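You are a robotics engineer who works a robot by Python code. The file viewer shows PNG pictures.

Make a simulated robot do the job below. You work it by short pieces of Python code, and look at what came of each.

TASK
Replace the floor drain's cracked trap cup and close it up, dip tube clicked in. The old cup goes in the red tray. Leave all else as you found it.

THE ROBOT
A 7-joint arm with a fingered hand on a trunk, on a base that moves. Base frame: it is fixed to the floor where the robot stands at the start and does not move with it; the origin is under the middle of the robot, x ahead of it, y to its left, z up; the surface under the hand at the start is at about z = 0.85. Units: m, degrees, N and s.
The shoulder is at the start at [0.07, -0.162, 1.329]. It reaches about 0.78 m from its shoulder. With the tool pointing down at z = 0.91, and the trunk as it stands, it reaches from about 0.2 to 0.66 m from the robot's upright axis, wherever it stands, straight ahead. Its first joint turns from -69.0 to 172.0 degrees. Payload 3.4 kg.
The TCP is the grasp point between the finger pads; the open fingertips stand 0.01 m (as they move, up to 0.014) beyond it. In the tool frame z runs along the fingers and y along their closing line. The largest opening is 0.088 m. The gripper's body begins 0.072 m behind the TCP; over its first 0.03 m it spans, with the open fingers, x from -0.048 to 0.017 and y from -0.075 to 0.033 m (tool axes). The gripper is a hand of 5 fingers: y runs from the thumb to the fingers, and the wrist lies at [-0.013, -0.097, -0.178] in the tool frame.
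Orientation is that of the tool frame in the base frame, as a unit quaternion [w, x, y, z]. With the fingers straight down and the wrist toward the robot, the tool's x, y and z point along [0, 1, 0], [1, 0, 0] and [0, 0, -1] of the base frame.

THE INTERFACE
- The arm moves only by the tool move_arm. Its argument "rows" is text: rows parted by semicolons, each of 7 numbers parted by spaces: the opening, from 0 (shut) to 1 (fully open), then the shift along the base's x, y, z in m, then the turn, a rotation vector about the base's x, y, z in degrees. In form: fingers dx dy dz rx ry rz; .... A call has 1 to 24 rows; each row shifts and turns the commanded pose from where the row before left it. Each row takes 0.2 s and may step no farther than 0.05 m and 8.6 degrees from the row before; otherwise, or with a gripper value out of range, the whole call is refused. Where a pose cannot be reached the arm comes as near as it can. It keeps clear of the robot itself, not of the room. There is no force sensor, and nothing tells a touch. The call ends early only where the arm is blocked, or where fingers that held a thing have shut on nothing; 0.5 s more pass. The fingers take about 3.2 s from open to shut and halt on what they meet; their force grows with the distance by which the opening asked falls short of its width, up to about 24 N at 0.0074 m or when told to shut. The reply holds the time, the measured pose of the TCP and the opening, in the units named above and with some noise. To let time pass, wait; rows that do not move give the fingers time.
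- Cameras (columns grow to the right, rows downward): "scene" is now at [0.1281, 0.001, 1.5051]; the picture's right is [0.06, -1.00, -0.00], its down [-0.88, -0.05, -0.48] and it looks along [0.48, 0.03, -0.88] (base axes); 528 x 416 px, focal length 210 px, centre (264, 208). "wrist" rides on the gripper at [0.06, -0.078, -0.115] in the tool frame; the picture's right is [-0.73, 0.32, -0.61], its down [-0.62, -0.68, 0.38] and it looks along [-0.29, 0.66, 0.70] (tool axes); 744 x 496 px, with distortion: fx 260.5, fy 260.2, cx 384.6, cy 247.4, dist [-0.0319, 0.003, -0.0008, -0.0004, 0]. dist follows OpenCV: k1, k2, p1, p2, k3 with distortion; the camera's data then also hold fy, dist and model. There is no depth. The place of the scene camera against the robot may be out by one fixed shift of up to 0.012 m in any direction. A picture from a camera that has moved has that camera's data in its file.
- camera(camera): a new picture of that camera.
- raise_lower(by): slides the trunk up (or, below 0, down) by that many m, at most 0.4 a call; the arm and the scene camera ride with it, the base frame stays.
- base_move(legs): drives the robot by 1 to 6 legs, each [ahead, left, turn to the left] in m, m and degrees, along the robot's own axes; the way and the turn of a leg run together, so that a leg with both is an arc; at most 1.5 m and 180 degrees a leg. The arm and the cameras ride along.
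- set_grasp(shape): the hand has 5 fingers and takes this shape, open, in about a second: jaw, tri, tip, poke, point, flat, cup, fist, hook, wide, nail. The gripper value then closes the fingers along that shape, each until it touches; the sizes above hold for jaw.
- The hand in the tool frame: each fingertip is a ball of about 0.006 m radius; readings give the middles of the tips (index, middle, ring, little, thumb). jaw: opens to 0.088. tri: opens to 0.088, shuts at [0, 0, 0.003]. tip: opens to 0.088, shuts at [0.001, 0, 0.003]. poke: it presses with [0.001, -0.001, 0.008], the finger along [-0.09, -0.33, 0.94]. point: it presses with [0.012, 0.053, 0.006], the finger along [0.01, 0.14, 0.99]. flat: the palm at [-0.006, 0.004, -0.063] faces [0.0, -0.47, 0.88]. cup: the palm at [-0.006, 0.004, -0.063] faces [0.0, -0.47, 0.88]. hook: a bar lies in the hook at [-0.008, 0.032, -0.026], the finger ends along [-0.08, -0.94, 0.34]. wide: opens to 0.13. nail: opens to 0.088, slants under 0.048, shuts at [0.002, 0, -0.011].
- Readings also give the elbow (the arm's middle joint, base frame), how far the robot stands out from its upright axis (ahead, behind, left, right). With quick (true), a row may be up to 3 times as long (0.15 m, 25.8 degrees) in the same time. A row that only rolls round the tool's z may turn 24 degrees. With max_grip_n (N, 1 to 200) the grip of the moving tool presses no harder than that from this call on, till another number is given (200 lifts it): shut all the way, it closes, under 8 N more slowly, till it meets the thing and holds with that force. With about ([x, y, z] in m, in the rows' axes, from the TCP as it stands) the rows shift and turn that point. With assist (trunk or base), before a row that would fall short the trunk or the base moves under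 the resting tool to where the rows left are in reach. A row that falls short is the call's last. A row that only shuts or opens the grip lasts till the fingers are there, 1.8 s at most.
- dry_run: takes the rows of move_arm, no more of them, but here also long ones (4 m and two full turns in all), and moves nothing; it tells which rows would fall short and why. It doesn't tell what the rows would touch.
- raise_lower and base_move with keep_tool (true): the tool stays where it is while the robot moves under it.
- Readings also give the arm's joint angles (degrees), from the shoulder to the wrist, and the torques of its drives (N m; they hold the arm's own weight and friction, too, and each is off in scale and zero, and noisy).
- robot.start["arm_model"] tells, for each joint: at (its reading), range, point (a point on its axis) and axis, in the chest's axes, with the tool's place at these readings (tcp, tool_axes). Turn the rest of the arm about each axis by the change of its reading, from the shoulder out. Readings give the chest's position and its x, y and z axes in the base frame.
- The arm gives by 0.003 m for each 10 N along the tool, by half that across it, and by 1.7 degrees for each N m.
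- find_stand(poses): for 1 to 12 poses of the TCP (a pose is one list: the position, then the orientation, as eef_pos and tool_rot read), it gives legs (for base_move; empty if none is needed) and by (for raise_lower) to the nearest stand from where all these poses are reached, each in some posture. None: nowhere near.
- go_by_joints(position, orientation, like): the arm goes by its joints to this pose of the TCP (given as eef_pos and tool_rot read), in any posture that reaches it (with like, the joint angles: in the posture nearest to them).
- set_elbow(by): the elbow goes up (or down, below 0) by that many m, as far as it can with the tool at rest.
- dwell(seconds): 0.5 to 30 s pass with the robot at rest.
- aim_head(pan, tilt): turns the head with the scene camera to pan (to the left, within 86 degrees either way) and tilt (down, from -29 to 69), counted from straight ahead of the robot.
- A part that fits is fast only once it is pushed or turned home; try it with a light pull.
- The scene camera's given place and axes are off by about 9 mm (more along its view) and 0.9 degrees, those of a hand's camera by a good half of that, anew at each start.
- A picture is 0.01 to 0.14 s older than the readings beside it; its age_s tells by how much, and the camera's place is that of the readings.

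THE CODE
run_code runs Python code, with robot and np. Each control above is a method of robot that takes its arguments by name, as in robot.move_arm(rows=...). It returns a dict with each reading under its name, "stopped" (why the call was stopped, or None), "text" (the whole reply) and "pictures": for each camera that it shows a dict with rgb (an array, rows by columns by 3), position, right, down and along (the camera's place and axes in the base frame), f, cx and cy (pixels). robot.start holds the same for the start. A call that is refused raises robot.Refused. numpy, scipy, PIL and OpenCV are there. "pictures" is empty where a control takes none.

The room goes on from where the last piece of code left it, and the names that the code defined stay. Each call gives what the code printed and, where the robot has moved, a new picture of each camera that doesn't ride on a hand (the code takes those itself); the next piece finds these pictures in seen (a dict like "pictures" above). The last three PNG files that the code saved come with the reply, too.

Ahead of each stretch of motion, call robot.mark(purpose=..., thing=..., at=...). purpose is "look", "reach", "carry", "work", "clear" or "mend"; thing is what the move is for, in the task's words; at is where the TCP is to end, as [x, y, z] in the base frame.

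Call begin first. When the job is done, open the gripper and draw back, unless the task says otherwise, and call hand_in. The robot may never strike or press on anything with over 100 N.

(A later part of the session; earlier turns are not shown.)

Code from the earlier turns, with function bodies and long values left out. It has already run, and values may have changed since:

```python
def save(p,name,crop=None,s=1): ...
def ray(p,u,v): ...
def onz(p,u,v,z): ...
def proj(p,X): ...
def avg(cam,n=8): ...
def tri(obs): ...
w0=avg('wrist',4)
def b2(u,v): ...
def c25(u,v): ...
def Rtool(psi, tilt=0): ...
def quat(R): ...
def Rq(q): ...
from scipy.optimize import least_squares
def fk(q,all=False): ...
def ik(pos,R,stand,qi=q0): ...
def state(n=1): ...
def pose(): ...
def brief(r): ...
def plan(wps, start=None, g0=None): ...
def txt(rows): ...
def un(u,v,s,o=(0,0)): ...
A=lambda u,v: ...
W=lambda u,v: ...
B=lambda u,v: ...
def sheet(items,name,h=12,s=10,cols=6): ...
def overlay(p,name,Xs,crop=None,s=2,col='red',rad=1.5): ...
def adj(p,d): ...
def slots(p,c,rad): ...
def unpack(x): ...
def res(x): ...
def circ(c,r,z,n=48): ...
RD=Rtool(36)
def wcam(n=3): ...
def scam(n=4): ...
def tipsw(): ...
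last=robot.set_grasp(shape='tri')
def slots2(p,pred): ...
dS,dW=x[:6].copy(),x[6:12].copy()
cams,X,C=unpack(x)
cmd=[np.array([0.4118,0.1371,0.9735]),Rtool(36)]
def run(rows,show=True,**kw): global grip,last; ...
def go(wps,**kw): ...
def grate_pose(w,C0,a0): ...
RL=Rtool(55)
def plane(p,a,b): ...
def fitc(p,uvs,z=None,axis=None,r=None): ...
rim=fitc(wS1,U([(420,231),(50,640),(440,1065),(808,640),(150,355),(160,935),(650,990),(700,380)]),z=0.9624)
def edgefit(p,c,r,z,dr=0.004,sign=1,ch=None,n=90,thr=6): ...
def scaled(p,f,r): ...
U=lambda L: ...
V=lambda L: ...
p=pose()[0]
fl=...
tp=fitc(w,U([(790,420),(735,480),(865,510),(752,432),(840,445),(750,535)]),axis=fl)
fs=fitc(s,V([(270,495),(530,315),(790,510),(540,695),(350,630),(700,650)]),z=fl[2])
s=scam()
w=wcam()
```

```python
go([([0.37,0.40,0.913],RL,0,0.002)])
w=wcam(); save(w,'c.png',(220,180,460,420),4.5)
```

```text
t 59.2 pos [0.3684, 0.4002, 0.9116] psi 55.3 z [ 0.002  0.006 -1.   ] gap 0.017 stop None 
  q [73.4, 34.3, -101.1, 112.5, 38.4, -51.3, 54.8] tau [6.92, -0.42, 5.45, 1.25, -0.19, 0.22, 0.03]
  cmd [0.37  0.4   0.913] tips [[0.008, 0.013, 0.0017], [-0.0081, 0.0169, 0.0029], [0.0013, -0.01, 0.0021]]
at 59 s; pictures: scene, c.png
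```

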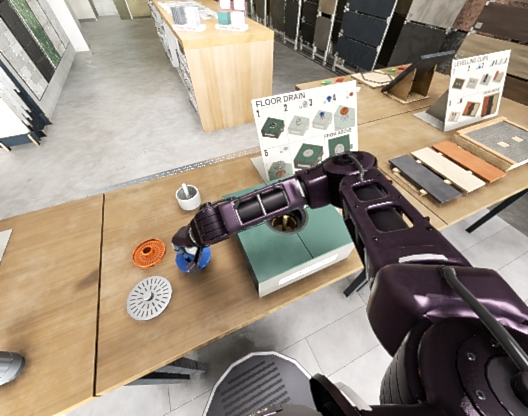

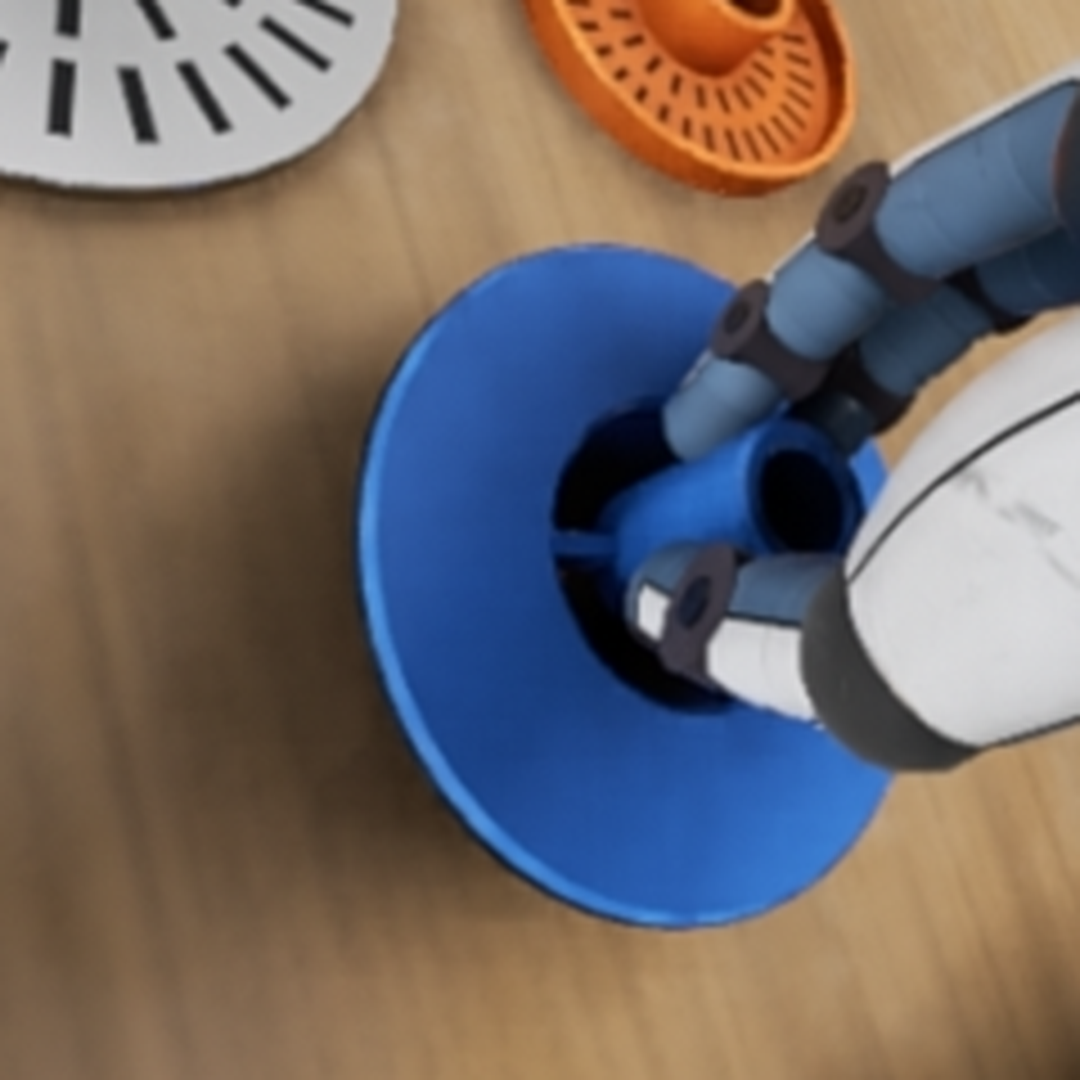

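```python
def jac(q):
    T=fk(q); J=[]
    for i in range(7):
        qq=np.array(q,float); qq[i]+=0.01; J.append((fk(qq)[:3,3]-T[:3,3])/np.radians(0.01))
    return np.array(J)
def force(r,ref):
    J=jac(r['joint angles'])@np.array(r['chest axes']); wt=np.array([1/.4,1/.5,1/.3,1/.3,1/.08,1/.08,1/.08])
    return -np.linalg.lstsq(J*wt[:,None],(np.array(r['joint torques'])-ref)*wt,rcond=None)[0]
ref=np.array([6.8,0.3,5.25,1.55,-0.2,0.35,0.0])
for z in [0.910,0.9075,0.905]:
    go([([0.37,0.40,z],RL,0,0.003)]); F=force(last,ref); print(F)
    if F[2]>2.5: break
w=wcam(); save(w,'c.png',(220,180,460,420),4.5)
```

```text
t 59.9 pos [0.3691, 0.4011, 0.9108] psi 55.3 z [ 0.002  0.008 -1.   ] gap 0.0168 stop None 
  q [73.1, 34.1, -101.1, 112.3, 38.1, -51.2, 54.9] tau [6.25, -0.4, 4.4, 0.62, -0.02, 0.18, 0.02]
  cmd [0.37 0.4  0.91] tips [[0.008, 0.013, 0.0017], [-0.0081, 0.0169, 0.0029], [0.0006, -0.0096, 0.0021]]
[-0.5343 -0.6405  3.3001]
at 60 s; pictures: scene, c.png
```

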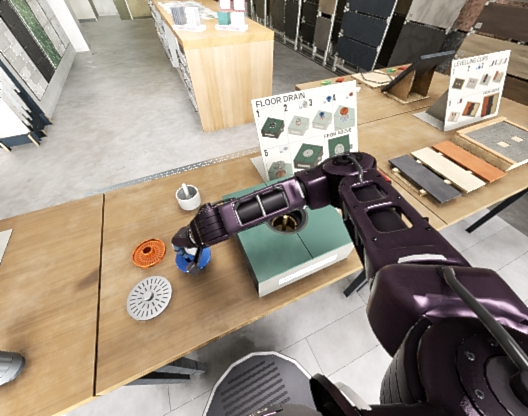

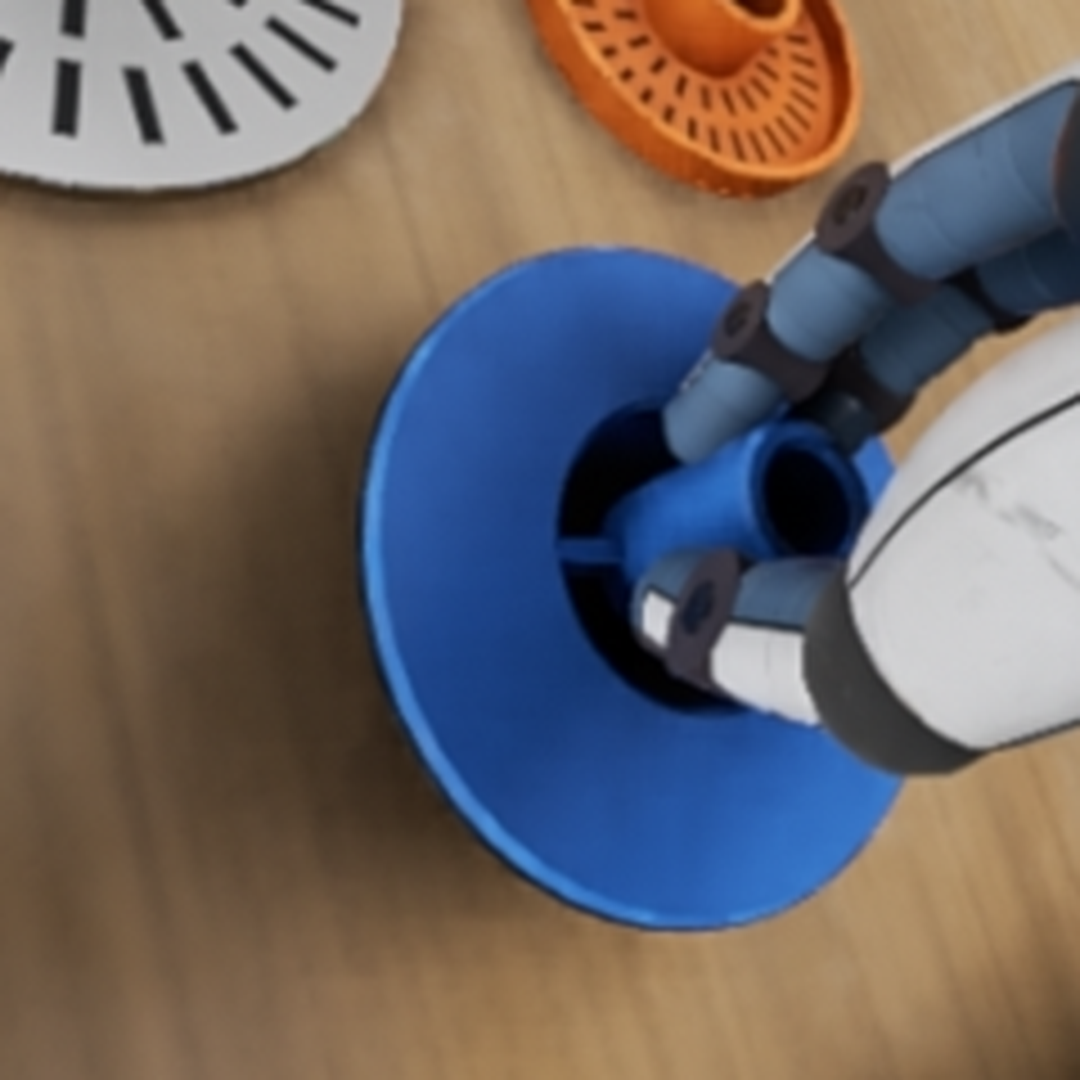

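```python
robot.mark(purpose='clear',thing='dip tube',at=[0.371,0.402,0.96])
go([(cmd[0],RL,0.45,0.01),([0.371,0.402,0.96],RL,0.5,0.02)],show=False)
wTt=wcam(); save(wTt,'c.png',(220,200,460,420),4)
robot.mark(purpose='reach',thing='old cracked trap cup',at=[0.41,0.138,0.99])
go([([0.376,0.37,1.005],Rtool(52),0.5,0.03),([0.40,0.21,1.015],Rtool(40),0.45,0.045),([0.4105,0.1385,0.99],RD,0.4,0.028)])
wC1=wcam(); save(wC1,'a.png',(240,210,440,410),5.5); s=scam(); save(s,'b.png',(250,180,325,250),14); sC1=s
```

```text
t 64.2 pos [0.4091, 0.1379, 0.9907] psi 36.5 z [ 0.001  0.002 -1.   ] gap 0.0353 stop None 
  q [84.8, 81.1, -100.6, 124.7, 61.0, -44.3, 32.2] tau [3.75, -0.02, 5.32, 0.72, -0.04, 0.34, 0.03]
  cmd [0.4105 0.1385 0.99  ] tips [[0.0085, 0.0244, 0.0036], [-0.0073, 0.0241, 0.0036], [-0.0002, -0.0246, 0.0018]]
at 64 s; pictures: scene, c.png, a.png, b.png
```

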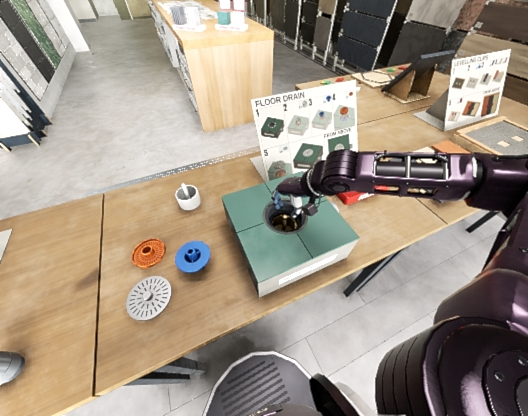

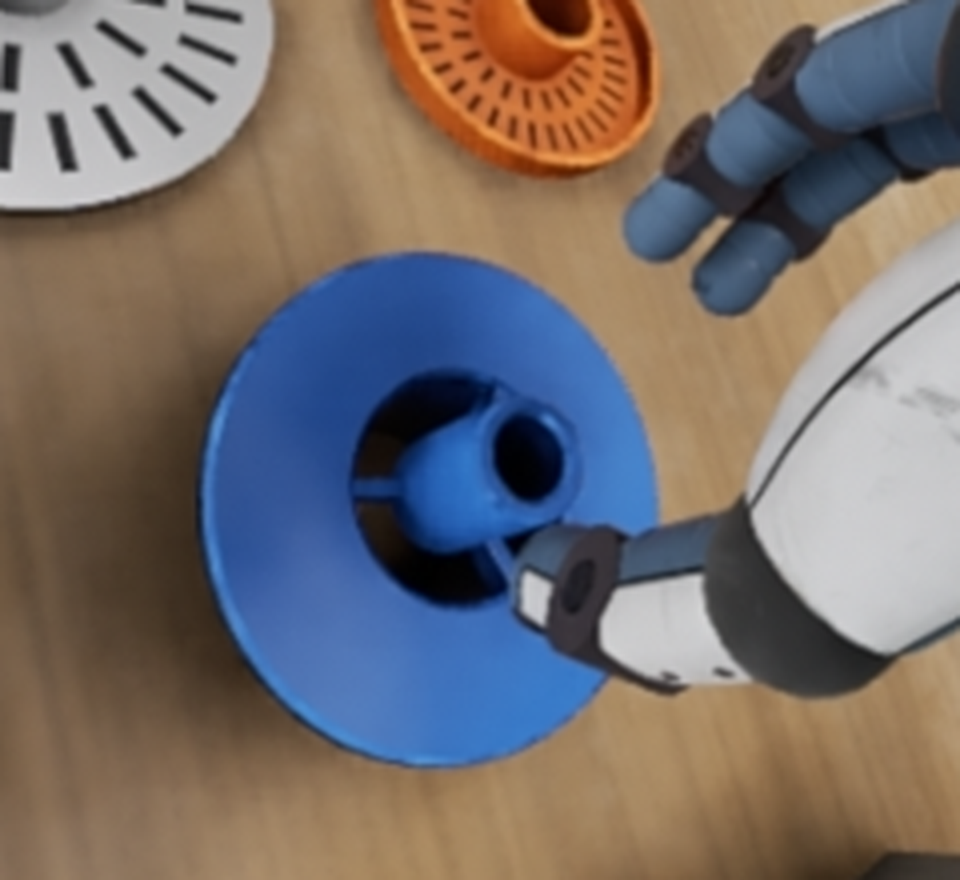

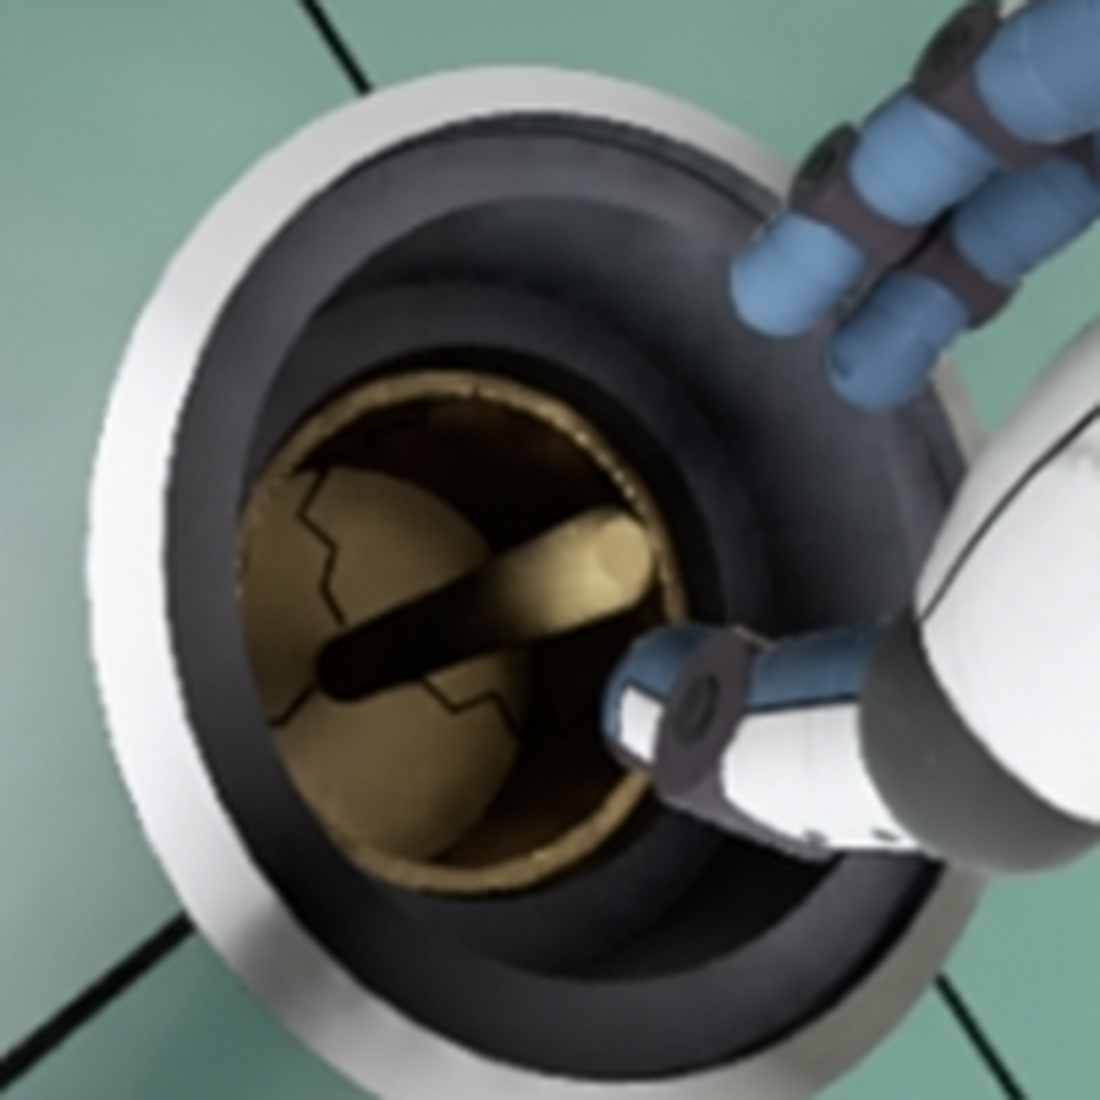

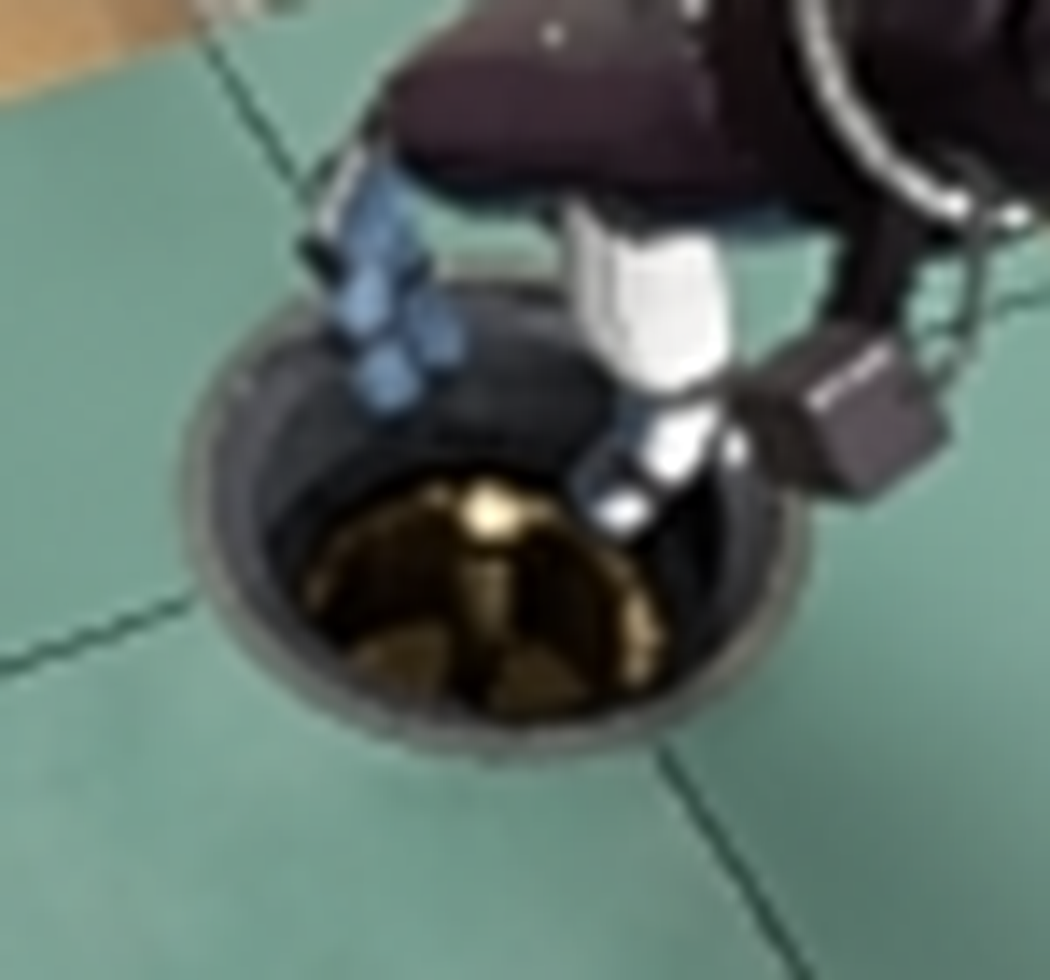

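```python
U=lambda L:[un(u,v,5.5,(240,210)) for u,v in L]
f=edgefit(wC1,rim,0.055,0.9624,thr=20); print(f)
for n,L in dict(top=[(622,515),(590,552),(622,590),(655,553)],cuprim=[(440,368),(300,420),(580,420),(655,520),(686,610),(480,894),(600,845),(370,870)],seat_in=[(440,345),(600,403),(700,600),(480,903),(620,845),(320,385)],seat_out=[(440,278),(600,322),(720,460),(770,600),(680,900),(320,305)],floor=[(330,465),(440,497),(495,560),(530,690),(505,785),(440,850)]).items():
    print(n,fitc(wC1,U(L),axis=f))
d=f[:2]+[0.0013,-0.0009]-pose()[0][:2]; print(d)
t=cmd[0][:2]+0.7*d; print(t)
robot.mark(purpose='reach',thing='old cracked trap cup',at=[float(t[0]),float(t[1]),0.943])
go([([*t,0.96],RD,0.33,0.012),([*t,0.943],RD,0.28,0.006)])
wC_seat=wcam(); print(edgefit(wC_seat,rim,0.055,0.9624,thr=20)); save(wC_seat,'b.png',(220,180,460,420),4.5)
go([(cmd[0],RD,0,0.006)],max_grip_n=12)
w=wcam(); wC_in=w; save(w,'a.png',(220,180,460,420),4.5); G_cup=pose()
print(edgefit(w,rim,0.055,0.9624,thr=20))
```

```text
[ 0.411   0.1378  0.9624  0.0556  0.0001 67.    ]
top [0.411  0.1377 0.9551 0.0046 0.    ]
cuprim [0.411  0.1379 0.9149 0.0361 0.0005]
seat_in [0.411  0.1386 0.9177 0.0382 0.0003]
seat_out [0.411  0.1379 0.9209 0.0484 0.0004]
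floor [0.411  0.1379 0.8694 0.0337 0.0004]
[ 0.0032 -0.001 ]
[0.4127 0.1378]
t 65.9 pos [0.4103, 0.1378, 0.9427] psi 36.5 z [ 0.001  0.002 -1.   ] gap 0.0252 stop None 
  q [77.8, 78.4, -102.8, 120.9, 51.8, -37.7, 37.1] tau [4.37, 1.12, 5.34, 0.64, 0.11, 0.31, -0.09]
  cmd [0.4127 0.1378 0.943 ] tips [[0.0063, 0.0185, 0.0033], [-0.0072, 0.0184, 0.0038], [-0.0003, -0.0197, 0.003]]
[ 0.4094  0.1375  0.9624  0.0553  0.0001 66.    ]
t 67.9 pos [0.4101, 0.1384, 0.9422] psi 36.5 z [ 0.001  0.002 -1.   ] gap 0.0039 stop None 
  q [77.9, 78.4, -102.8, 120.9, 51.9, -37.8, 37.0] tau [4.03, 1.84, 4.67, 0.59, -0.08, 0.35, -0.01]
  cmd [0.4127 0.1378 0.943 ] tips [[0.0072, 0.0045, 0.0023], [-0.0075, 0.0112, 0.004], [-0.0001, -0.0073, 0.0022]]
[ 0.4093  0.1375  0.9624  0.0552  0.0001 66.    ]
at 68 s; pictures: scene, b.png, a.png
```

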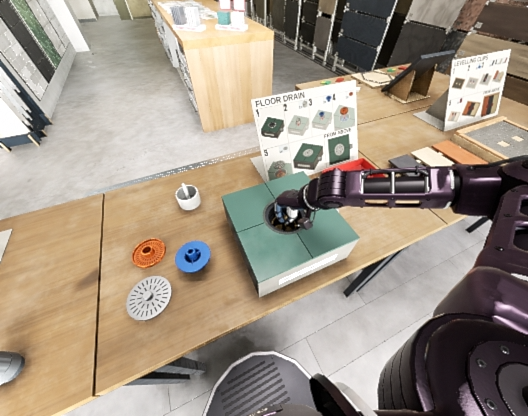

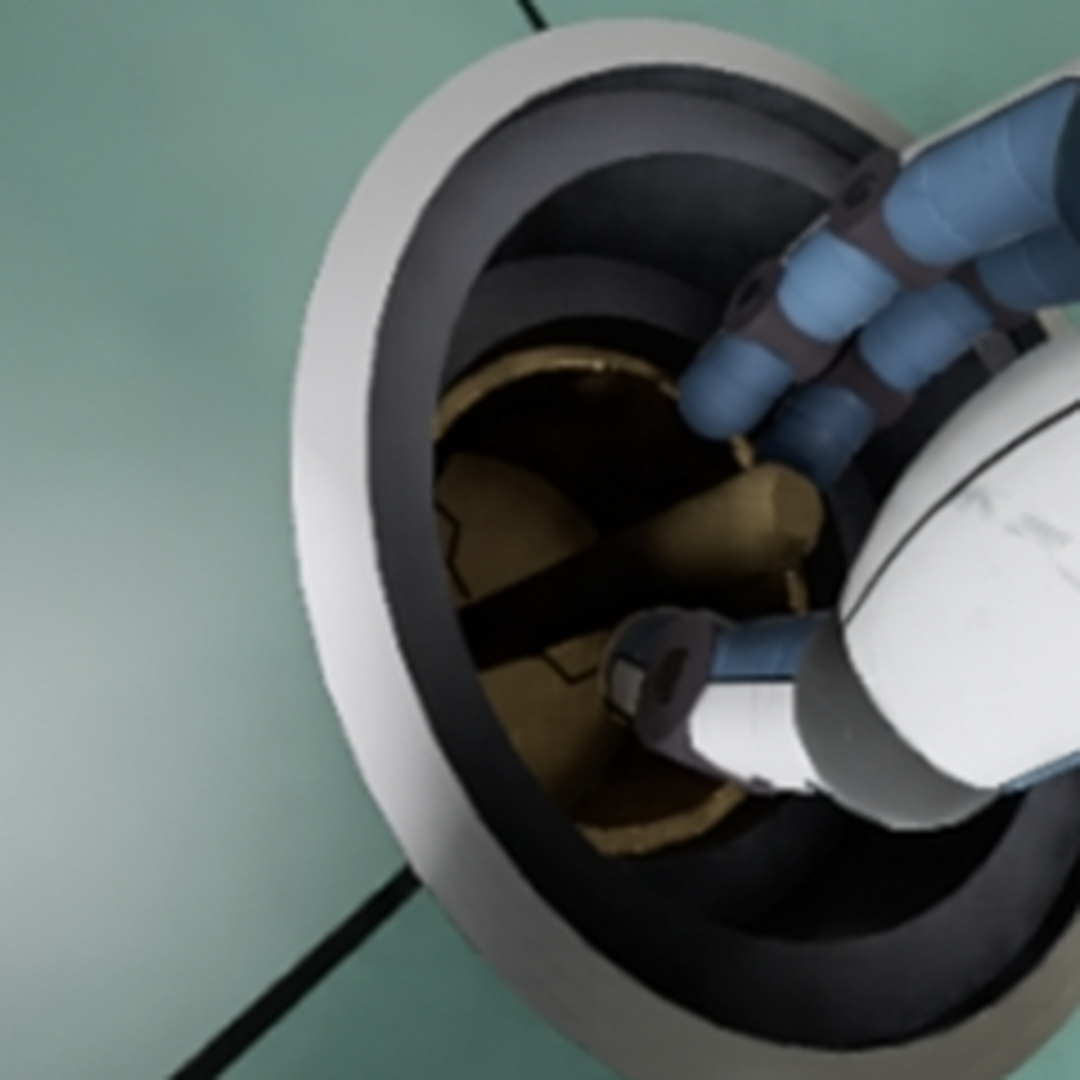

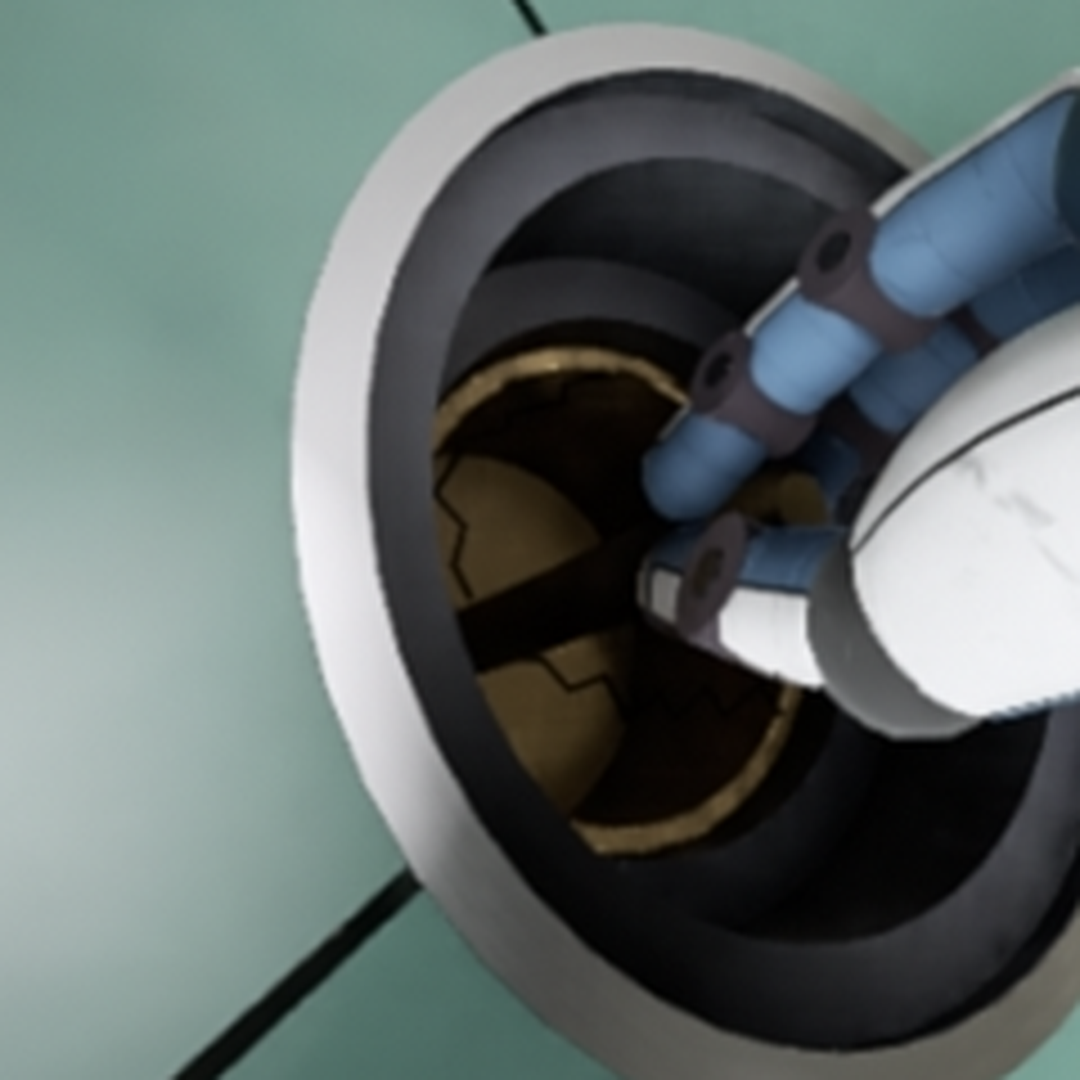

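```python
robot.mark(purpose='carry',thing='old cracked trap cup',at=[0.56,-0.17,0.935])
go([([0.4122,0.1378,0.965],RD,0,0.005),([0.4118,0.1378,1.01],RD,0,0.009),([0.4118,0.1378,1.06],RD,0,0.0125)])
w=wcam(); wC_held=w; save(w,'a.png',(220,180,460,420),4.5); s=scam(); save(s,'b.png',(250,140,410,245),8)
Tr=np.array([onz(cams['sc0'],*c25(*uv),0.885) for uv in [(722,433),(848,417),(886,502),(746,525)]]); print(Tr,Tr.mean(0))
w0c=adj(w0,dW); print([onz(w0c,*un(*uv,1.5),0.885) for uv in [(112,115),(445,303),(335,520)]],[onz(w0c,*un(*uv,1.5),0.854) for uv in [(130,172),(418,328)]])
```

```text
t 71.5 pos [0.41, 0.1372, 1.0597] psi 36.5 z [ 0.001  0.002 -1.   ] gap 0.0052 stop None 
  q [90.5, 82.8, -91.1, 126.7, 74.0, -55.3, 26.5] tau [3.44, -0.93, 5.09, -0.66, 0.0, 0.45, 0.02]
  cmd [0.4118 0.1378 1.06  ] tips [[0.0072, 0.0045, 0.0023], [-0.0092, 0.0109, 0.0028], [-0.0014, -0.0054, 0.0024]]
[[ 0.6472 -0.0745  0.885 ]
 [ 0.6891 -0.2652  0.885 ]
 [ 0.5396 -0.299   0.885 ]
 [ 0.4924 -0.106   0.885 ]] [ 0.5921 -0.1862  0.885 ]
[array([ 0.6418, -0.0694,  0.885 ]), array([ 0.6891, -0.2646,  0.885 ]), array([ 0.5312, -0.2985,  0.885 ])] [array([ 0.6372, -0.0787,  0.854 ]), array([ 0.6775, -0.2606,  0.854 ])]
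at 71 s; pictures: scene, a.png, b.png
```

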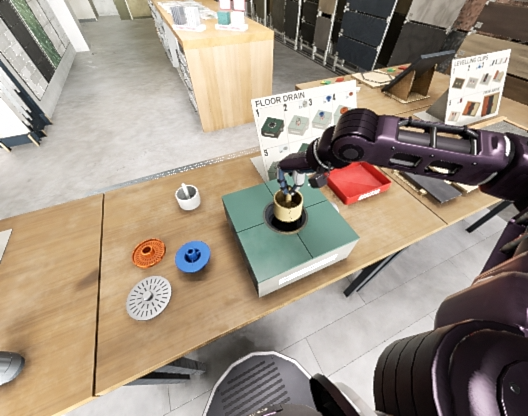

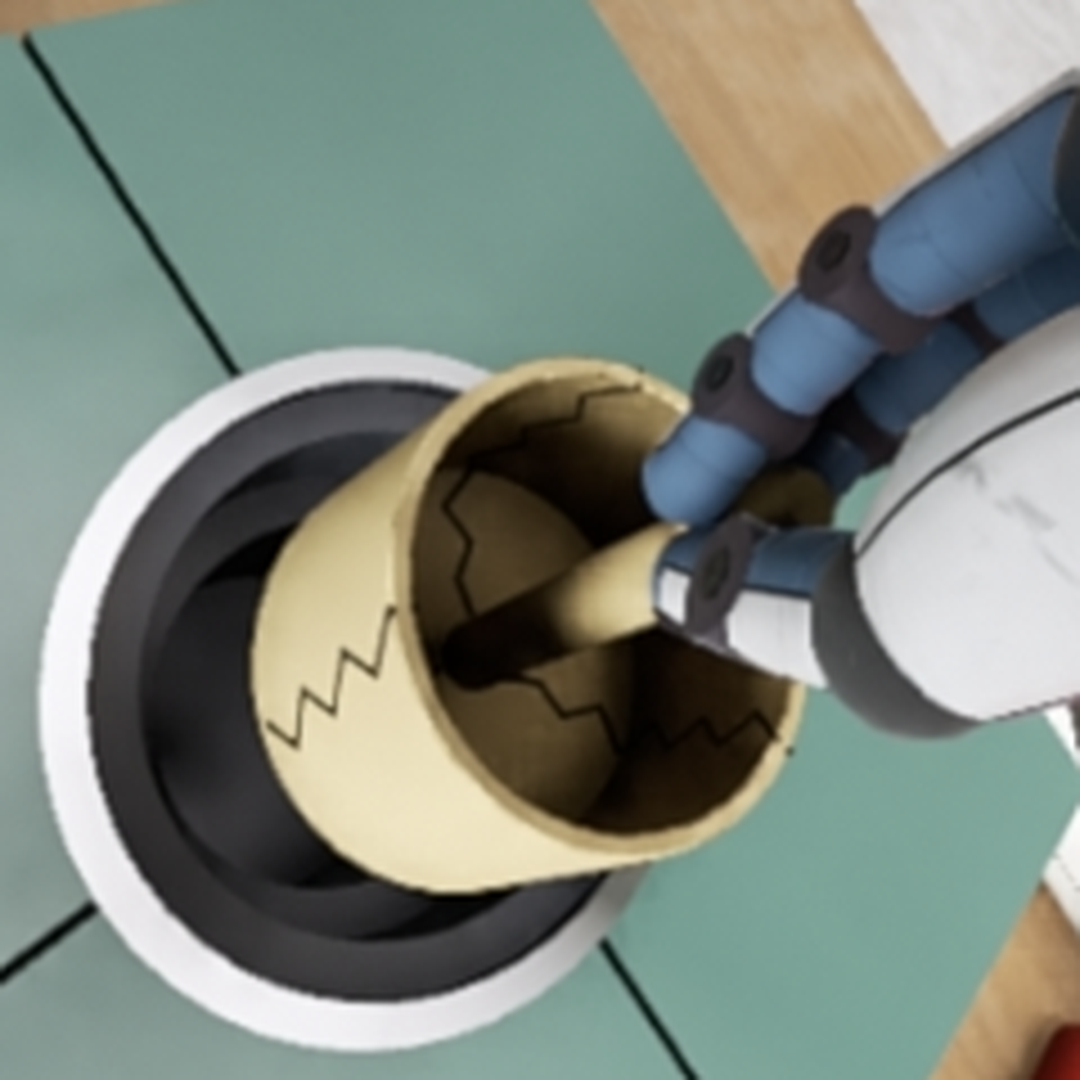

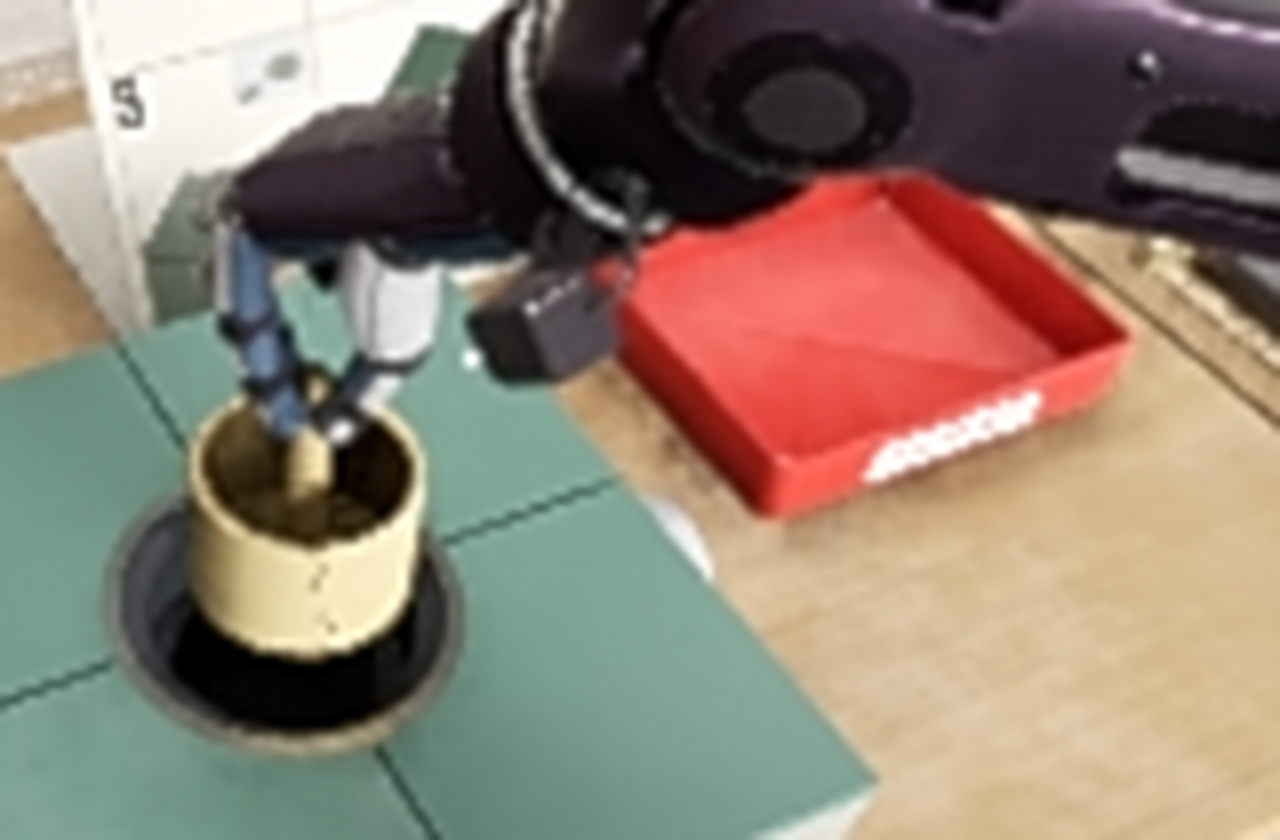

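```python
U=lambda L:[un(u,v,4.5,(220,180)) for u,v in L]
p=pose()[0]
a=fitc(w,U([(570,358),(480,385),(640,370),(690,408),(802,700),(750,810),(650,858),(392,560),(420,690),(500,805)]),r=0.036); print(a[:3]-p,a)
b=fitc(w,U([(251,660),(262,590),(270,760),(340,855),(450,892),(295,530)]),r=0.036); print(b[:3]-p,b)
RT=Rtool(0)
wps=[([0.43,0.10,1.07],Rtool(31),0,0.022),([0.555,-0.14,1.065],Rtool(3),0,0.034),([0.573,-0.17,1.03],RT,0,0.025),([0.573,-0.17,0.96],RT,0,0.018),([0.573,-0.17,0.942],RT,0,0.009)]
dr=robot.dry_run(rows=txt(plan(wps,start=tuple(cmd)))); print(dr['text'])
```

```text
[ 0.0028 -0.0025 -0.0322] [0.4128 0.1347 1.0275 0.036  0.0009]
[-0.0031 -0.0028 -0.0717] [0.4069 0.1344 0.988  0.036  0.0001]
every row is in reach
fingertips at the last pose, as now bent (base frame): [[0.576, -0.163, 0.94], [0.583, -0.179, 0.939], [0.568, -0.191, 0.997], [0.568, -0.201, 1.001], [0.566, -0.171, 0.94]]
at 71 s; pictures: scene
```

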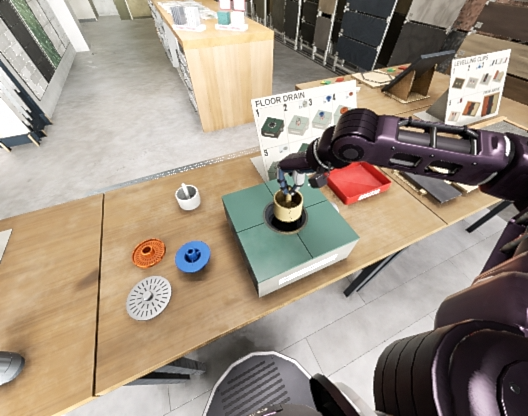

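```python
go(wps); ref=np.array(last['joint torques'])
w=wcam(); save(w,'a.png',None,1.8)
go([([0.573,-0.17,0.9315],RT,0,0.0035)]); print(force(last,ref))
w=wcam(); save(w,'b.png',(220,180,460,420),4.5)
```

```text
t 76.0 pos [0.5715, -0.1691, 0.9423] psi 0.2 z [ 0.001 -0.004 -1.   ] gap 0.0043 stop None 
  q [70.6, 66.9, -89.9, 39.2, 113.7, -37.6, -24.0] tau [5.9, 4.38, 3.12, -0.9, 0.27, 0.47, 0.02]
  cmd [ 0.573 -0.17   0.942] tips [[0.0059, 0.0026, 0.0012], [-0.008, 0.0112, 0.0031], [-0.0001, -0.0073, 0.002]]
t 76.9 pos [0.5724, -0.1704, 0.9346] psi 0.2 z [ 0.003 -0.003 -1.   ] gap 0.0044 stop None 
  q [68.7, 65.7, -88.7, 37.0, 115.5, -37.1, -26.2] tau [4.5, 3.65, 2.69, -1.31, 0.27, 0.28, -0.06]
  cmd [ 0.573  -0.17    0.9315] tips [[0.0059, 0.0026, 0.0012], [-0.008, 0.0112, 0.0031], [-0.0001, -0.0073, 0.002]]
[-0.2399  0.0351  2.6337]
at 77 s; pictures: scene, a.png, b.png
```

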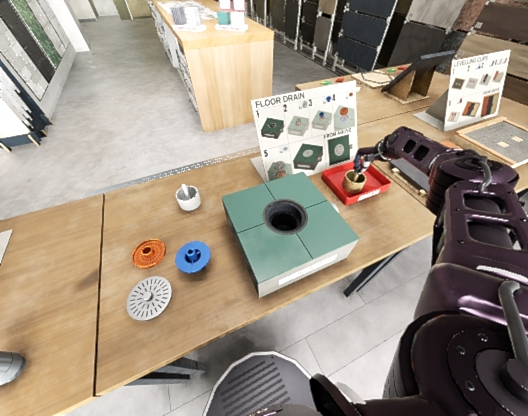

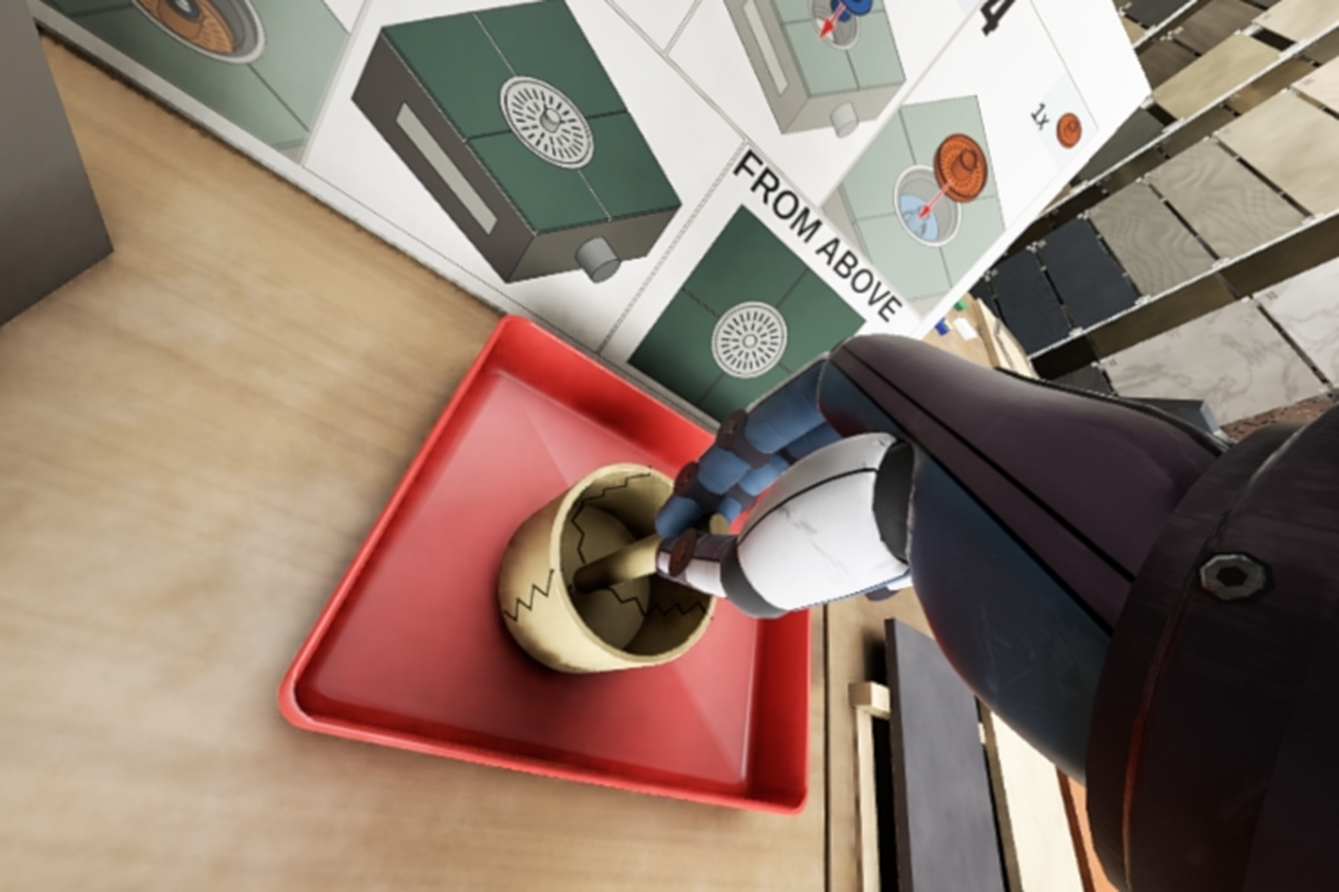

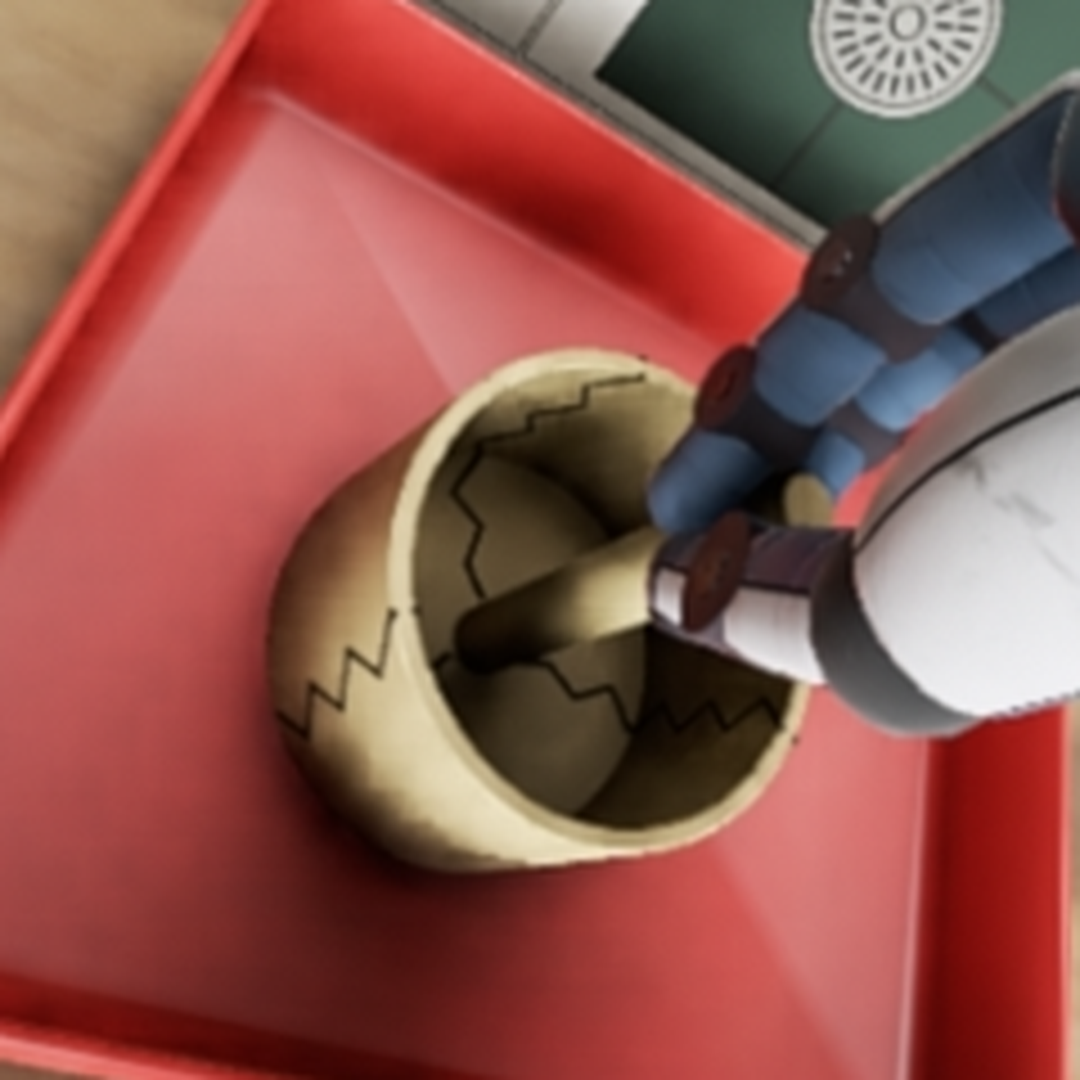

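```python
robot.mark(purpose='clear',thing='old cracked trap cup',at=[0.573,-0.17,0.98])
go([([0.573,-0.17,0.933],RT,0.36,0.01),([0.573,-0.17,0.933],RT,0.4,0.01),([0.573,-0.17,0.98],RT,0.45,0.02)],show=False)
robot.mark(purpose='reach',thing='new trap cup',at=[0.606,0.423,0.985])
go([([0.555,-0.13,1.02],Rtool(3),0.45,0.035),([0.52,0.02,1.035],Rtool(15),0.45,0.045),([0.525,0.24,1.035],Rtool(30),0.45,0.045),([0.595,0.40,1.015],RD,0.45,0.04),([0.607,0.423,0.985],RD,0.45,0.02)])
wN=wcam(); save(wN,'a.png',(240,210,440,410),5.5); s=scam(); save(s,'b.png',(150,150,400,270),5)
```

```text
t 83.3 pos [0.6068, 0.4246, 0.9853] psi 36.1 z [-0.    -0.004 -1.   ] gap 0.0385 stop None 
  q [82.4, 12.0, -92.1, 46.3, 76.4, -46.5, 17.4] tau [10.37, -0.37, 3.58, 0.25, 0.06, 0.45, 0.02]
  cmd [0.607 0.423 0.985] tips [[0.0067, 0.0257, 0.0028], [-0.0077, 0.0256, 0.0033], [-0.0007, -0.0259, 0.0027]]
at 83 s; pictures: scene, a.png, b.png
```

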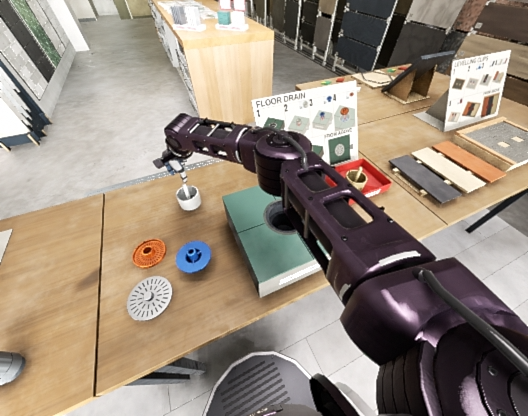

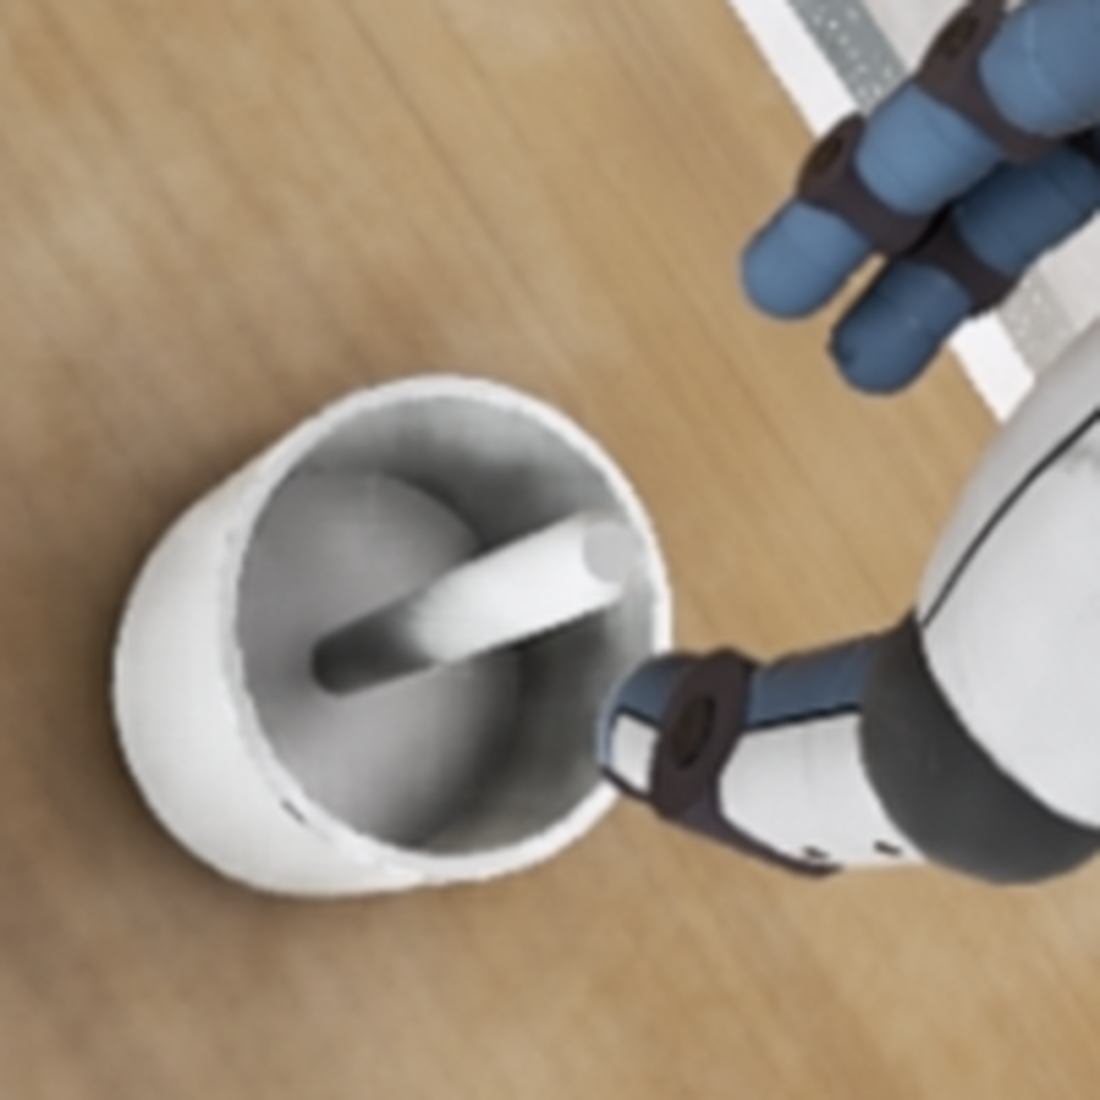

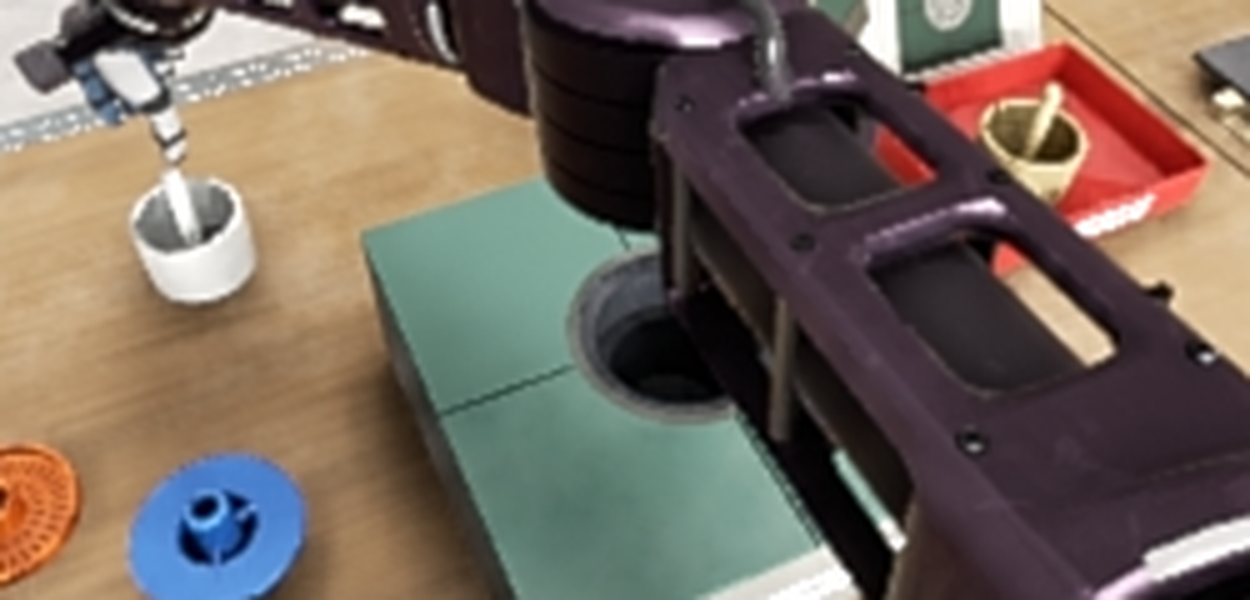

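```python
U=lambda L:[un(u,v,5.5,(240,210)) for u,v in L]
rimL=U([(440,374),(320,410),(560,410),(640,500),(672,620),(470,881),(590,830),(220,620),(250,770)])
for kw in [dict(r=0.0358),dict(z=0.902)]: print(fitc(wN,rimL,**kw))
print(fitc(wN,U([(111,690),(135,585),(200,500),(135,770),(210,860),(320,897)]),z=0.853))
print(onz(wN,*U([(611,553)])[0],0.9425), onz(wN,*U([(345,660)])[0],0.8565))
```

```text
[0.6087 0.424  0.9053 0.0358 0.0004]
[0.6104 0.4239 0.902  0.0364 0.0004]
[0.6114 0.4242 0.853  0.0367 0.0003]
[0.6102 0.4239 0.9425] [0.6104 0.4242 0.8565]
at 83 s; pictures: none, as the robot has not moved
```

```python
robot.mark(purpose='reach',thing='new trap cup',at=[0.6133,0.4225,0.931])
go([([0.6135,0.4222,0.955],RD,0.36,0.012),([0.6135,0.4222,0.931],RD,0.28,0.008)])
w=wcam(); save(w,'a.png',(220,180,460,420),4.5)
```

```text
t 84.9 pos [0.6115, 0.4227, 0.9321] psi 36.1 z [-0.001 -0.002 -1.   ] gap 0.0265 stop None 
  q [76.3, 7.2, -89.8, 34.6, 77.7, -41.2, 9.1] tau [9.85, -0.56, 2.59, 0.68, 0.1, 0.5, 0.02]
  cmd [0.6135 0.4222 0.931 ] tips [[0.0068, 0.0188, 0.0032], [-0.0069, 0.019, 0.0024], [0.0007, -0.019, 0.0015]]
at 85 s; pictures: scene, a.png
```

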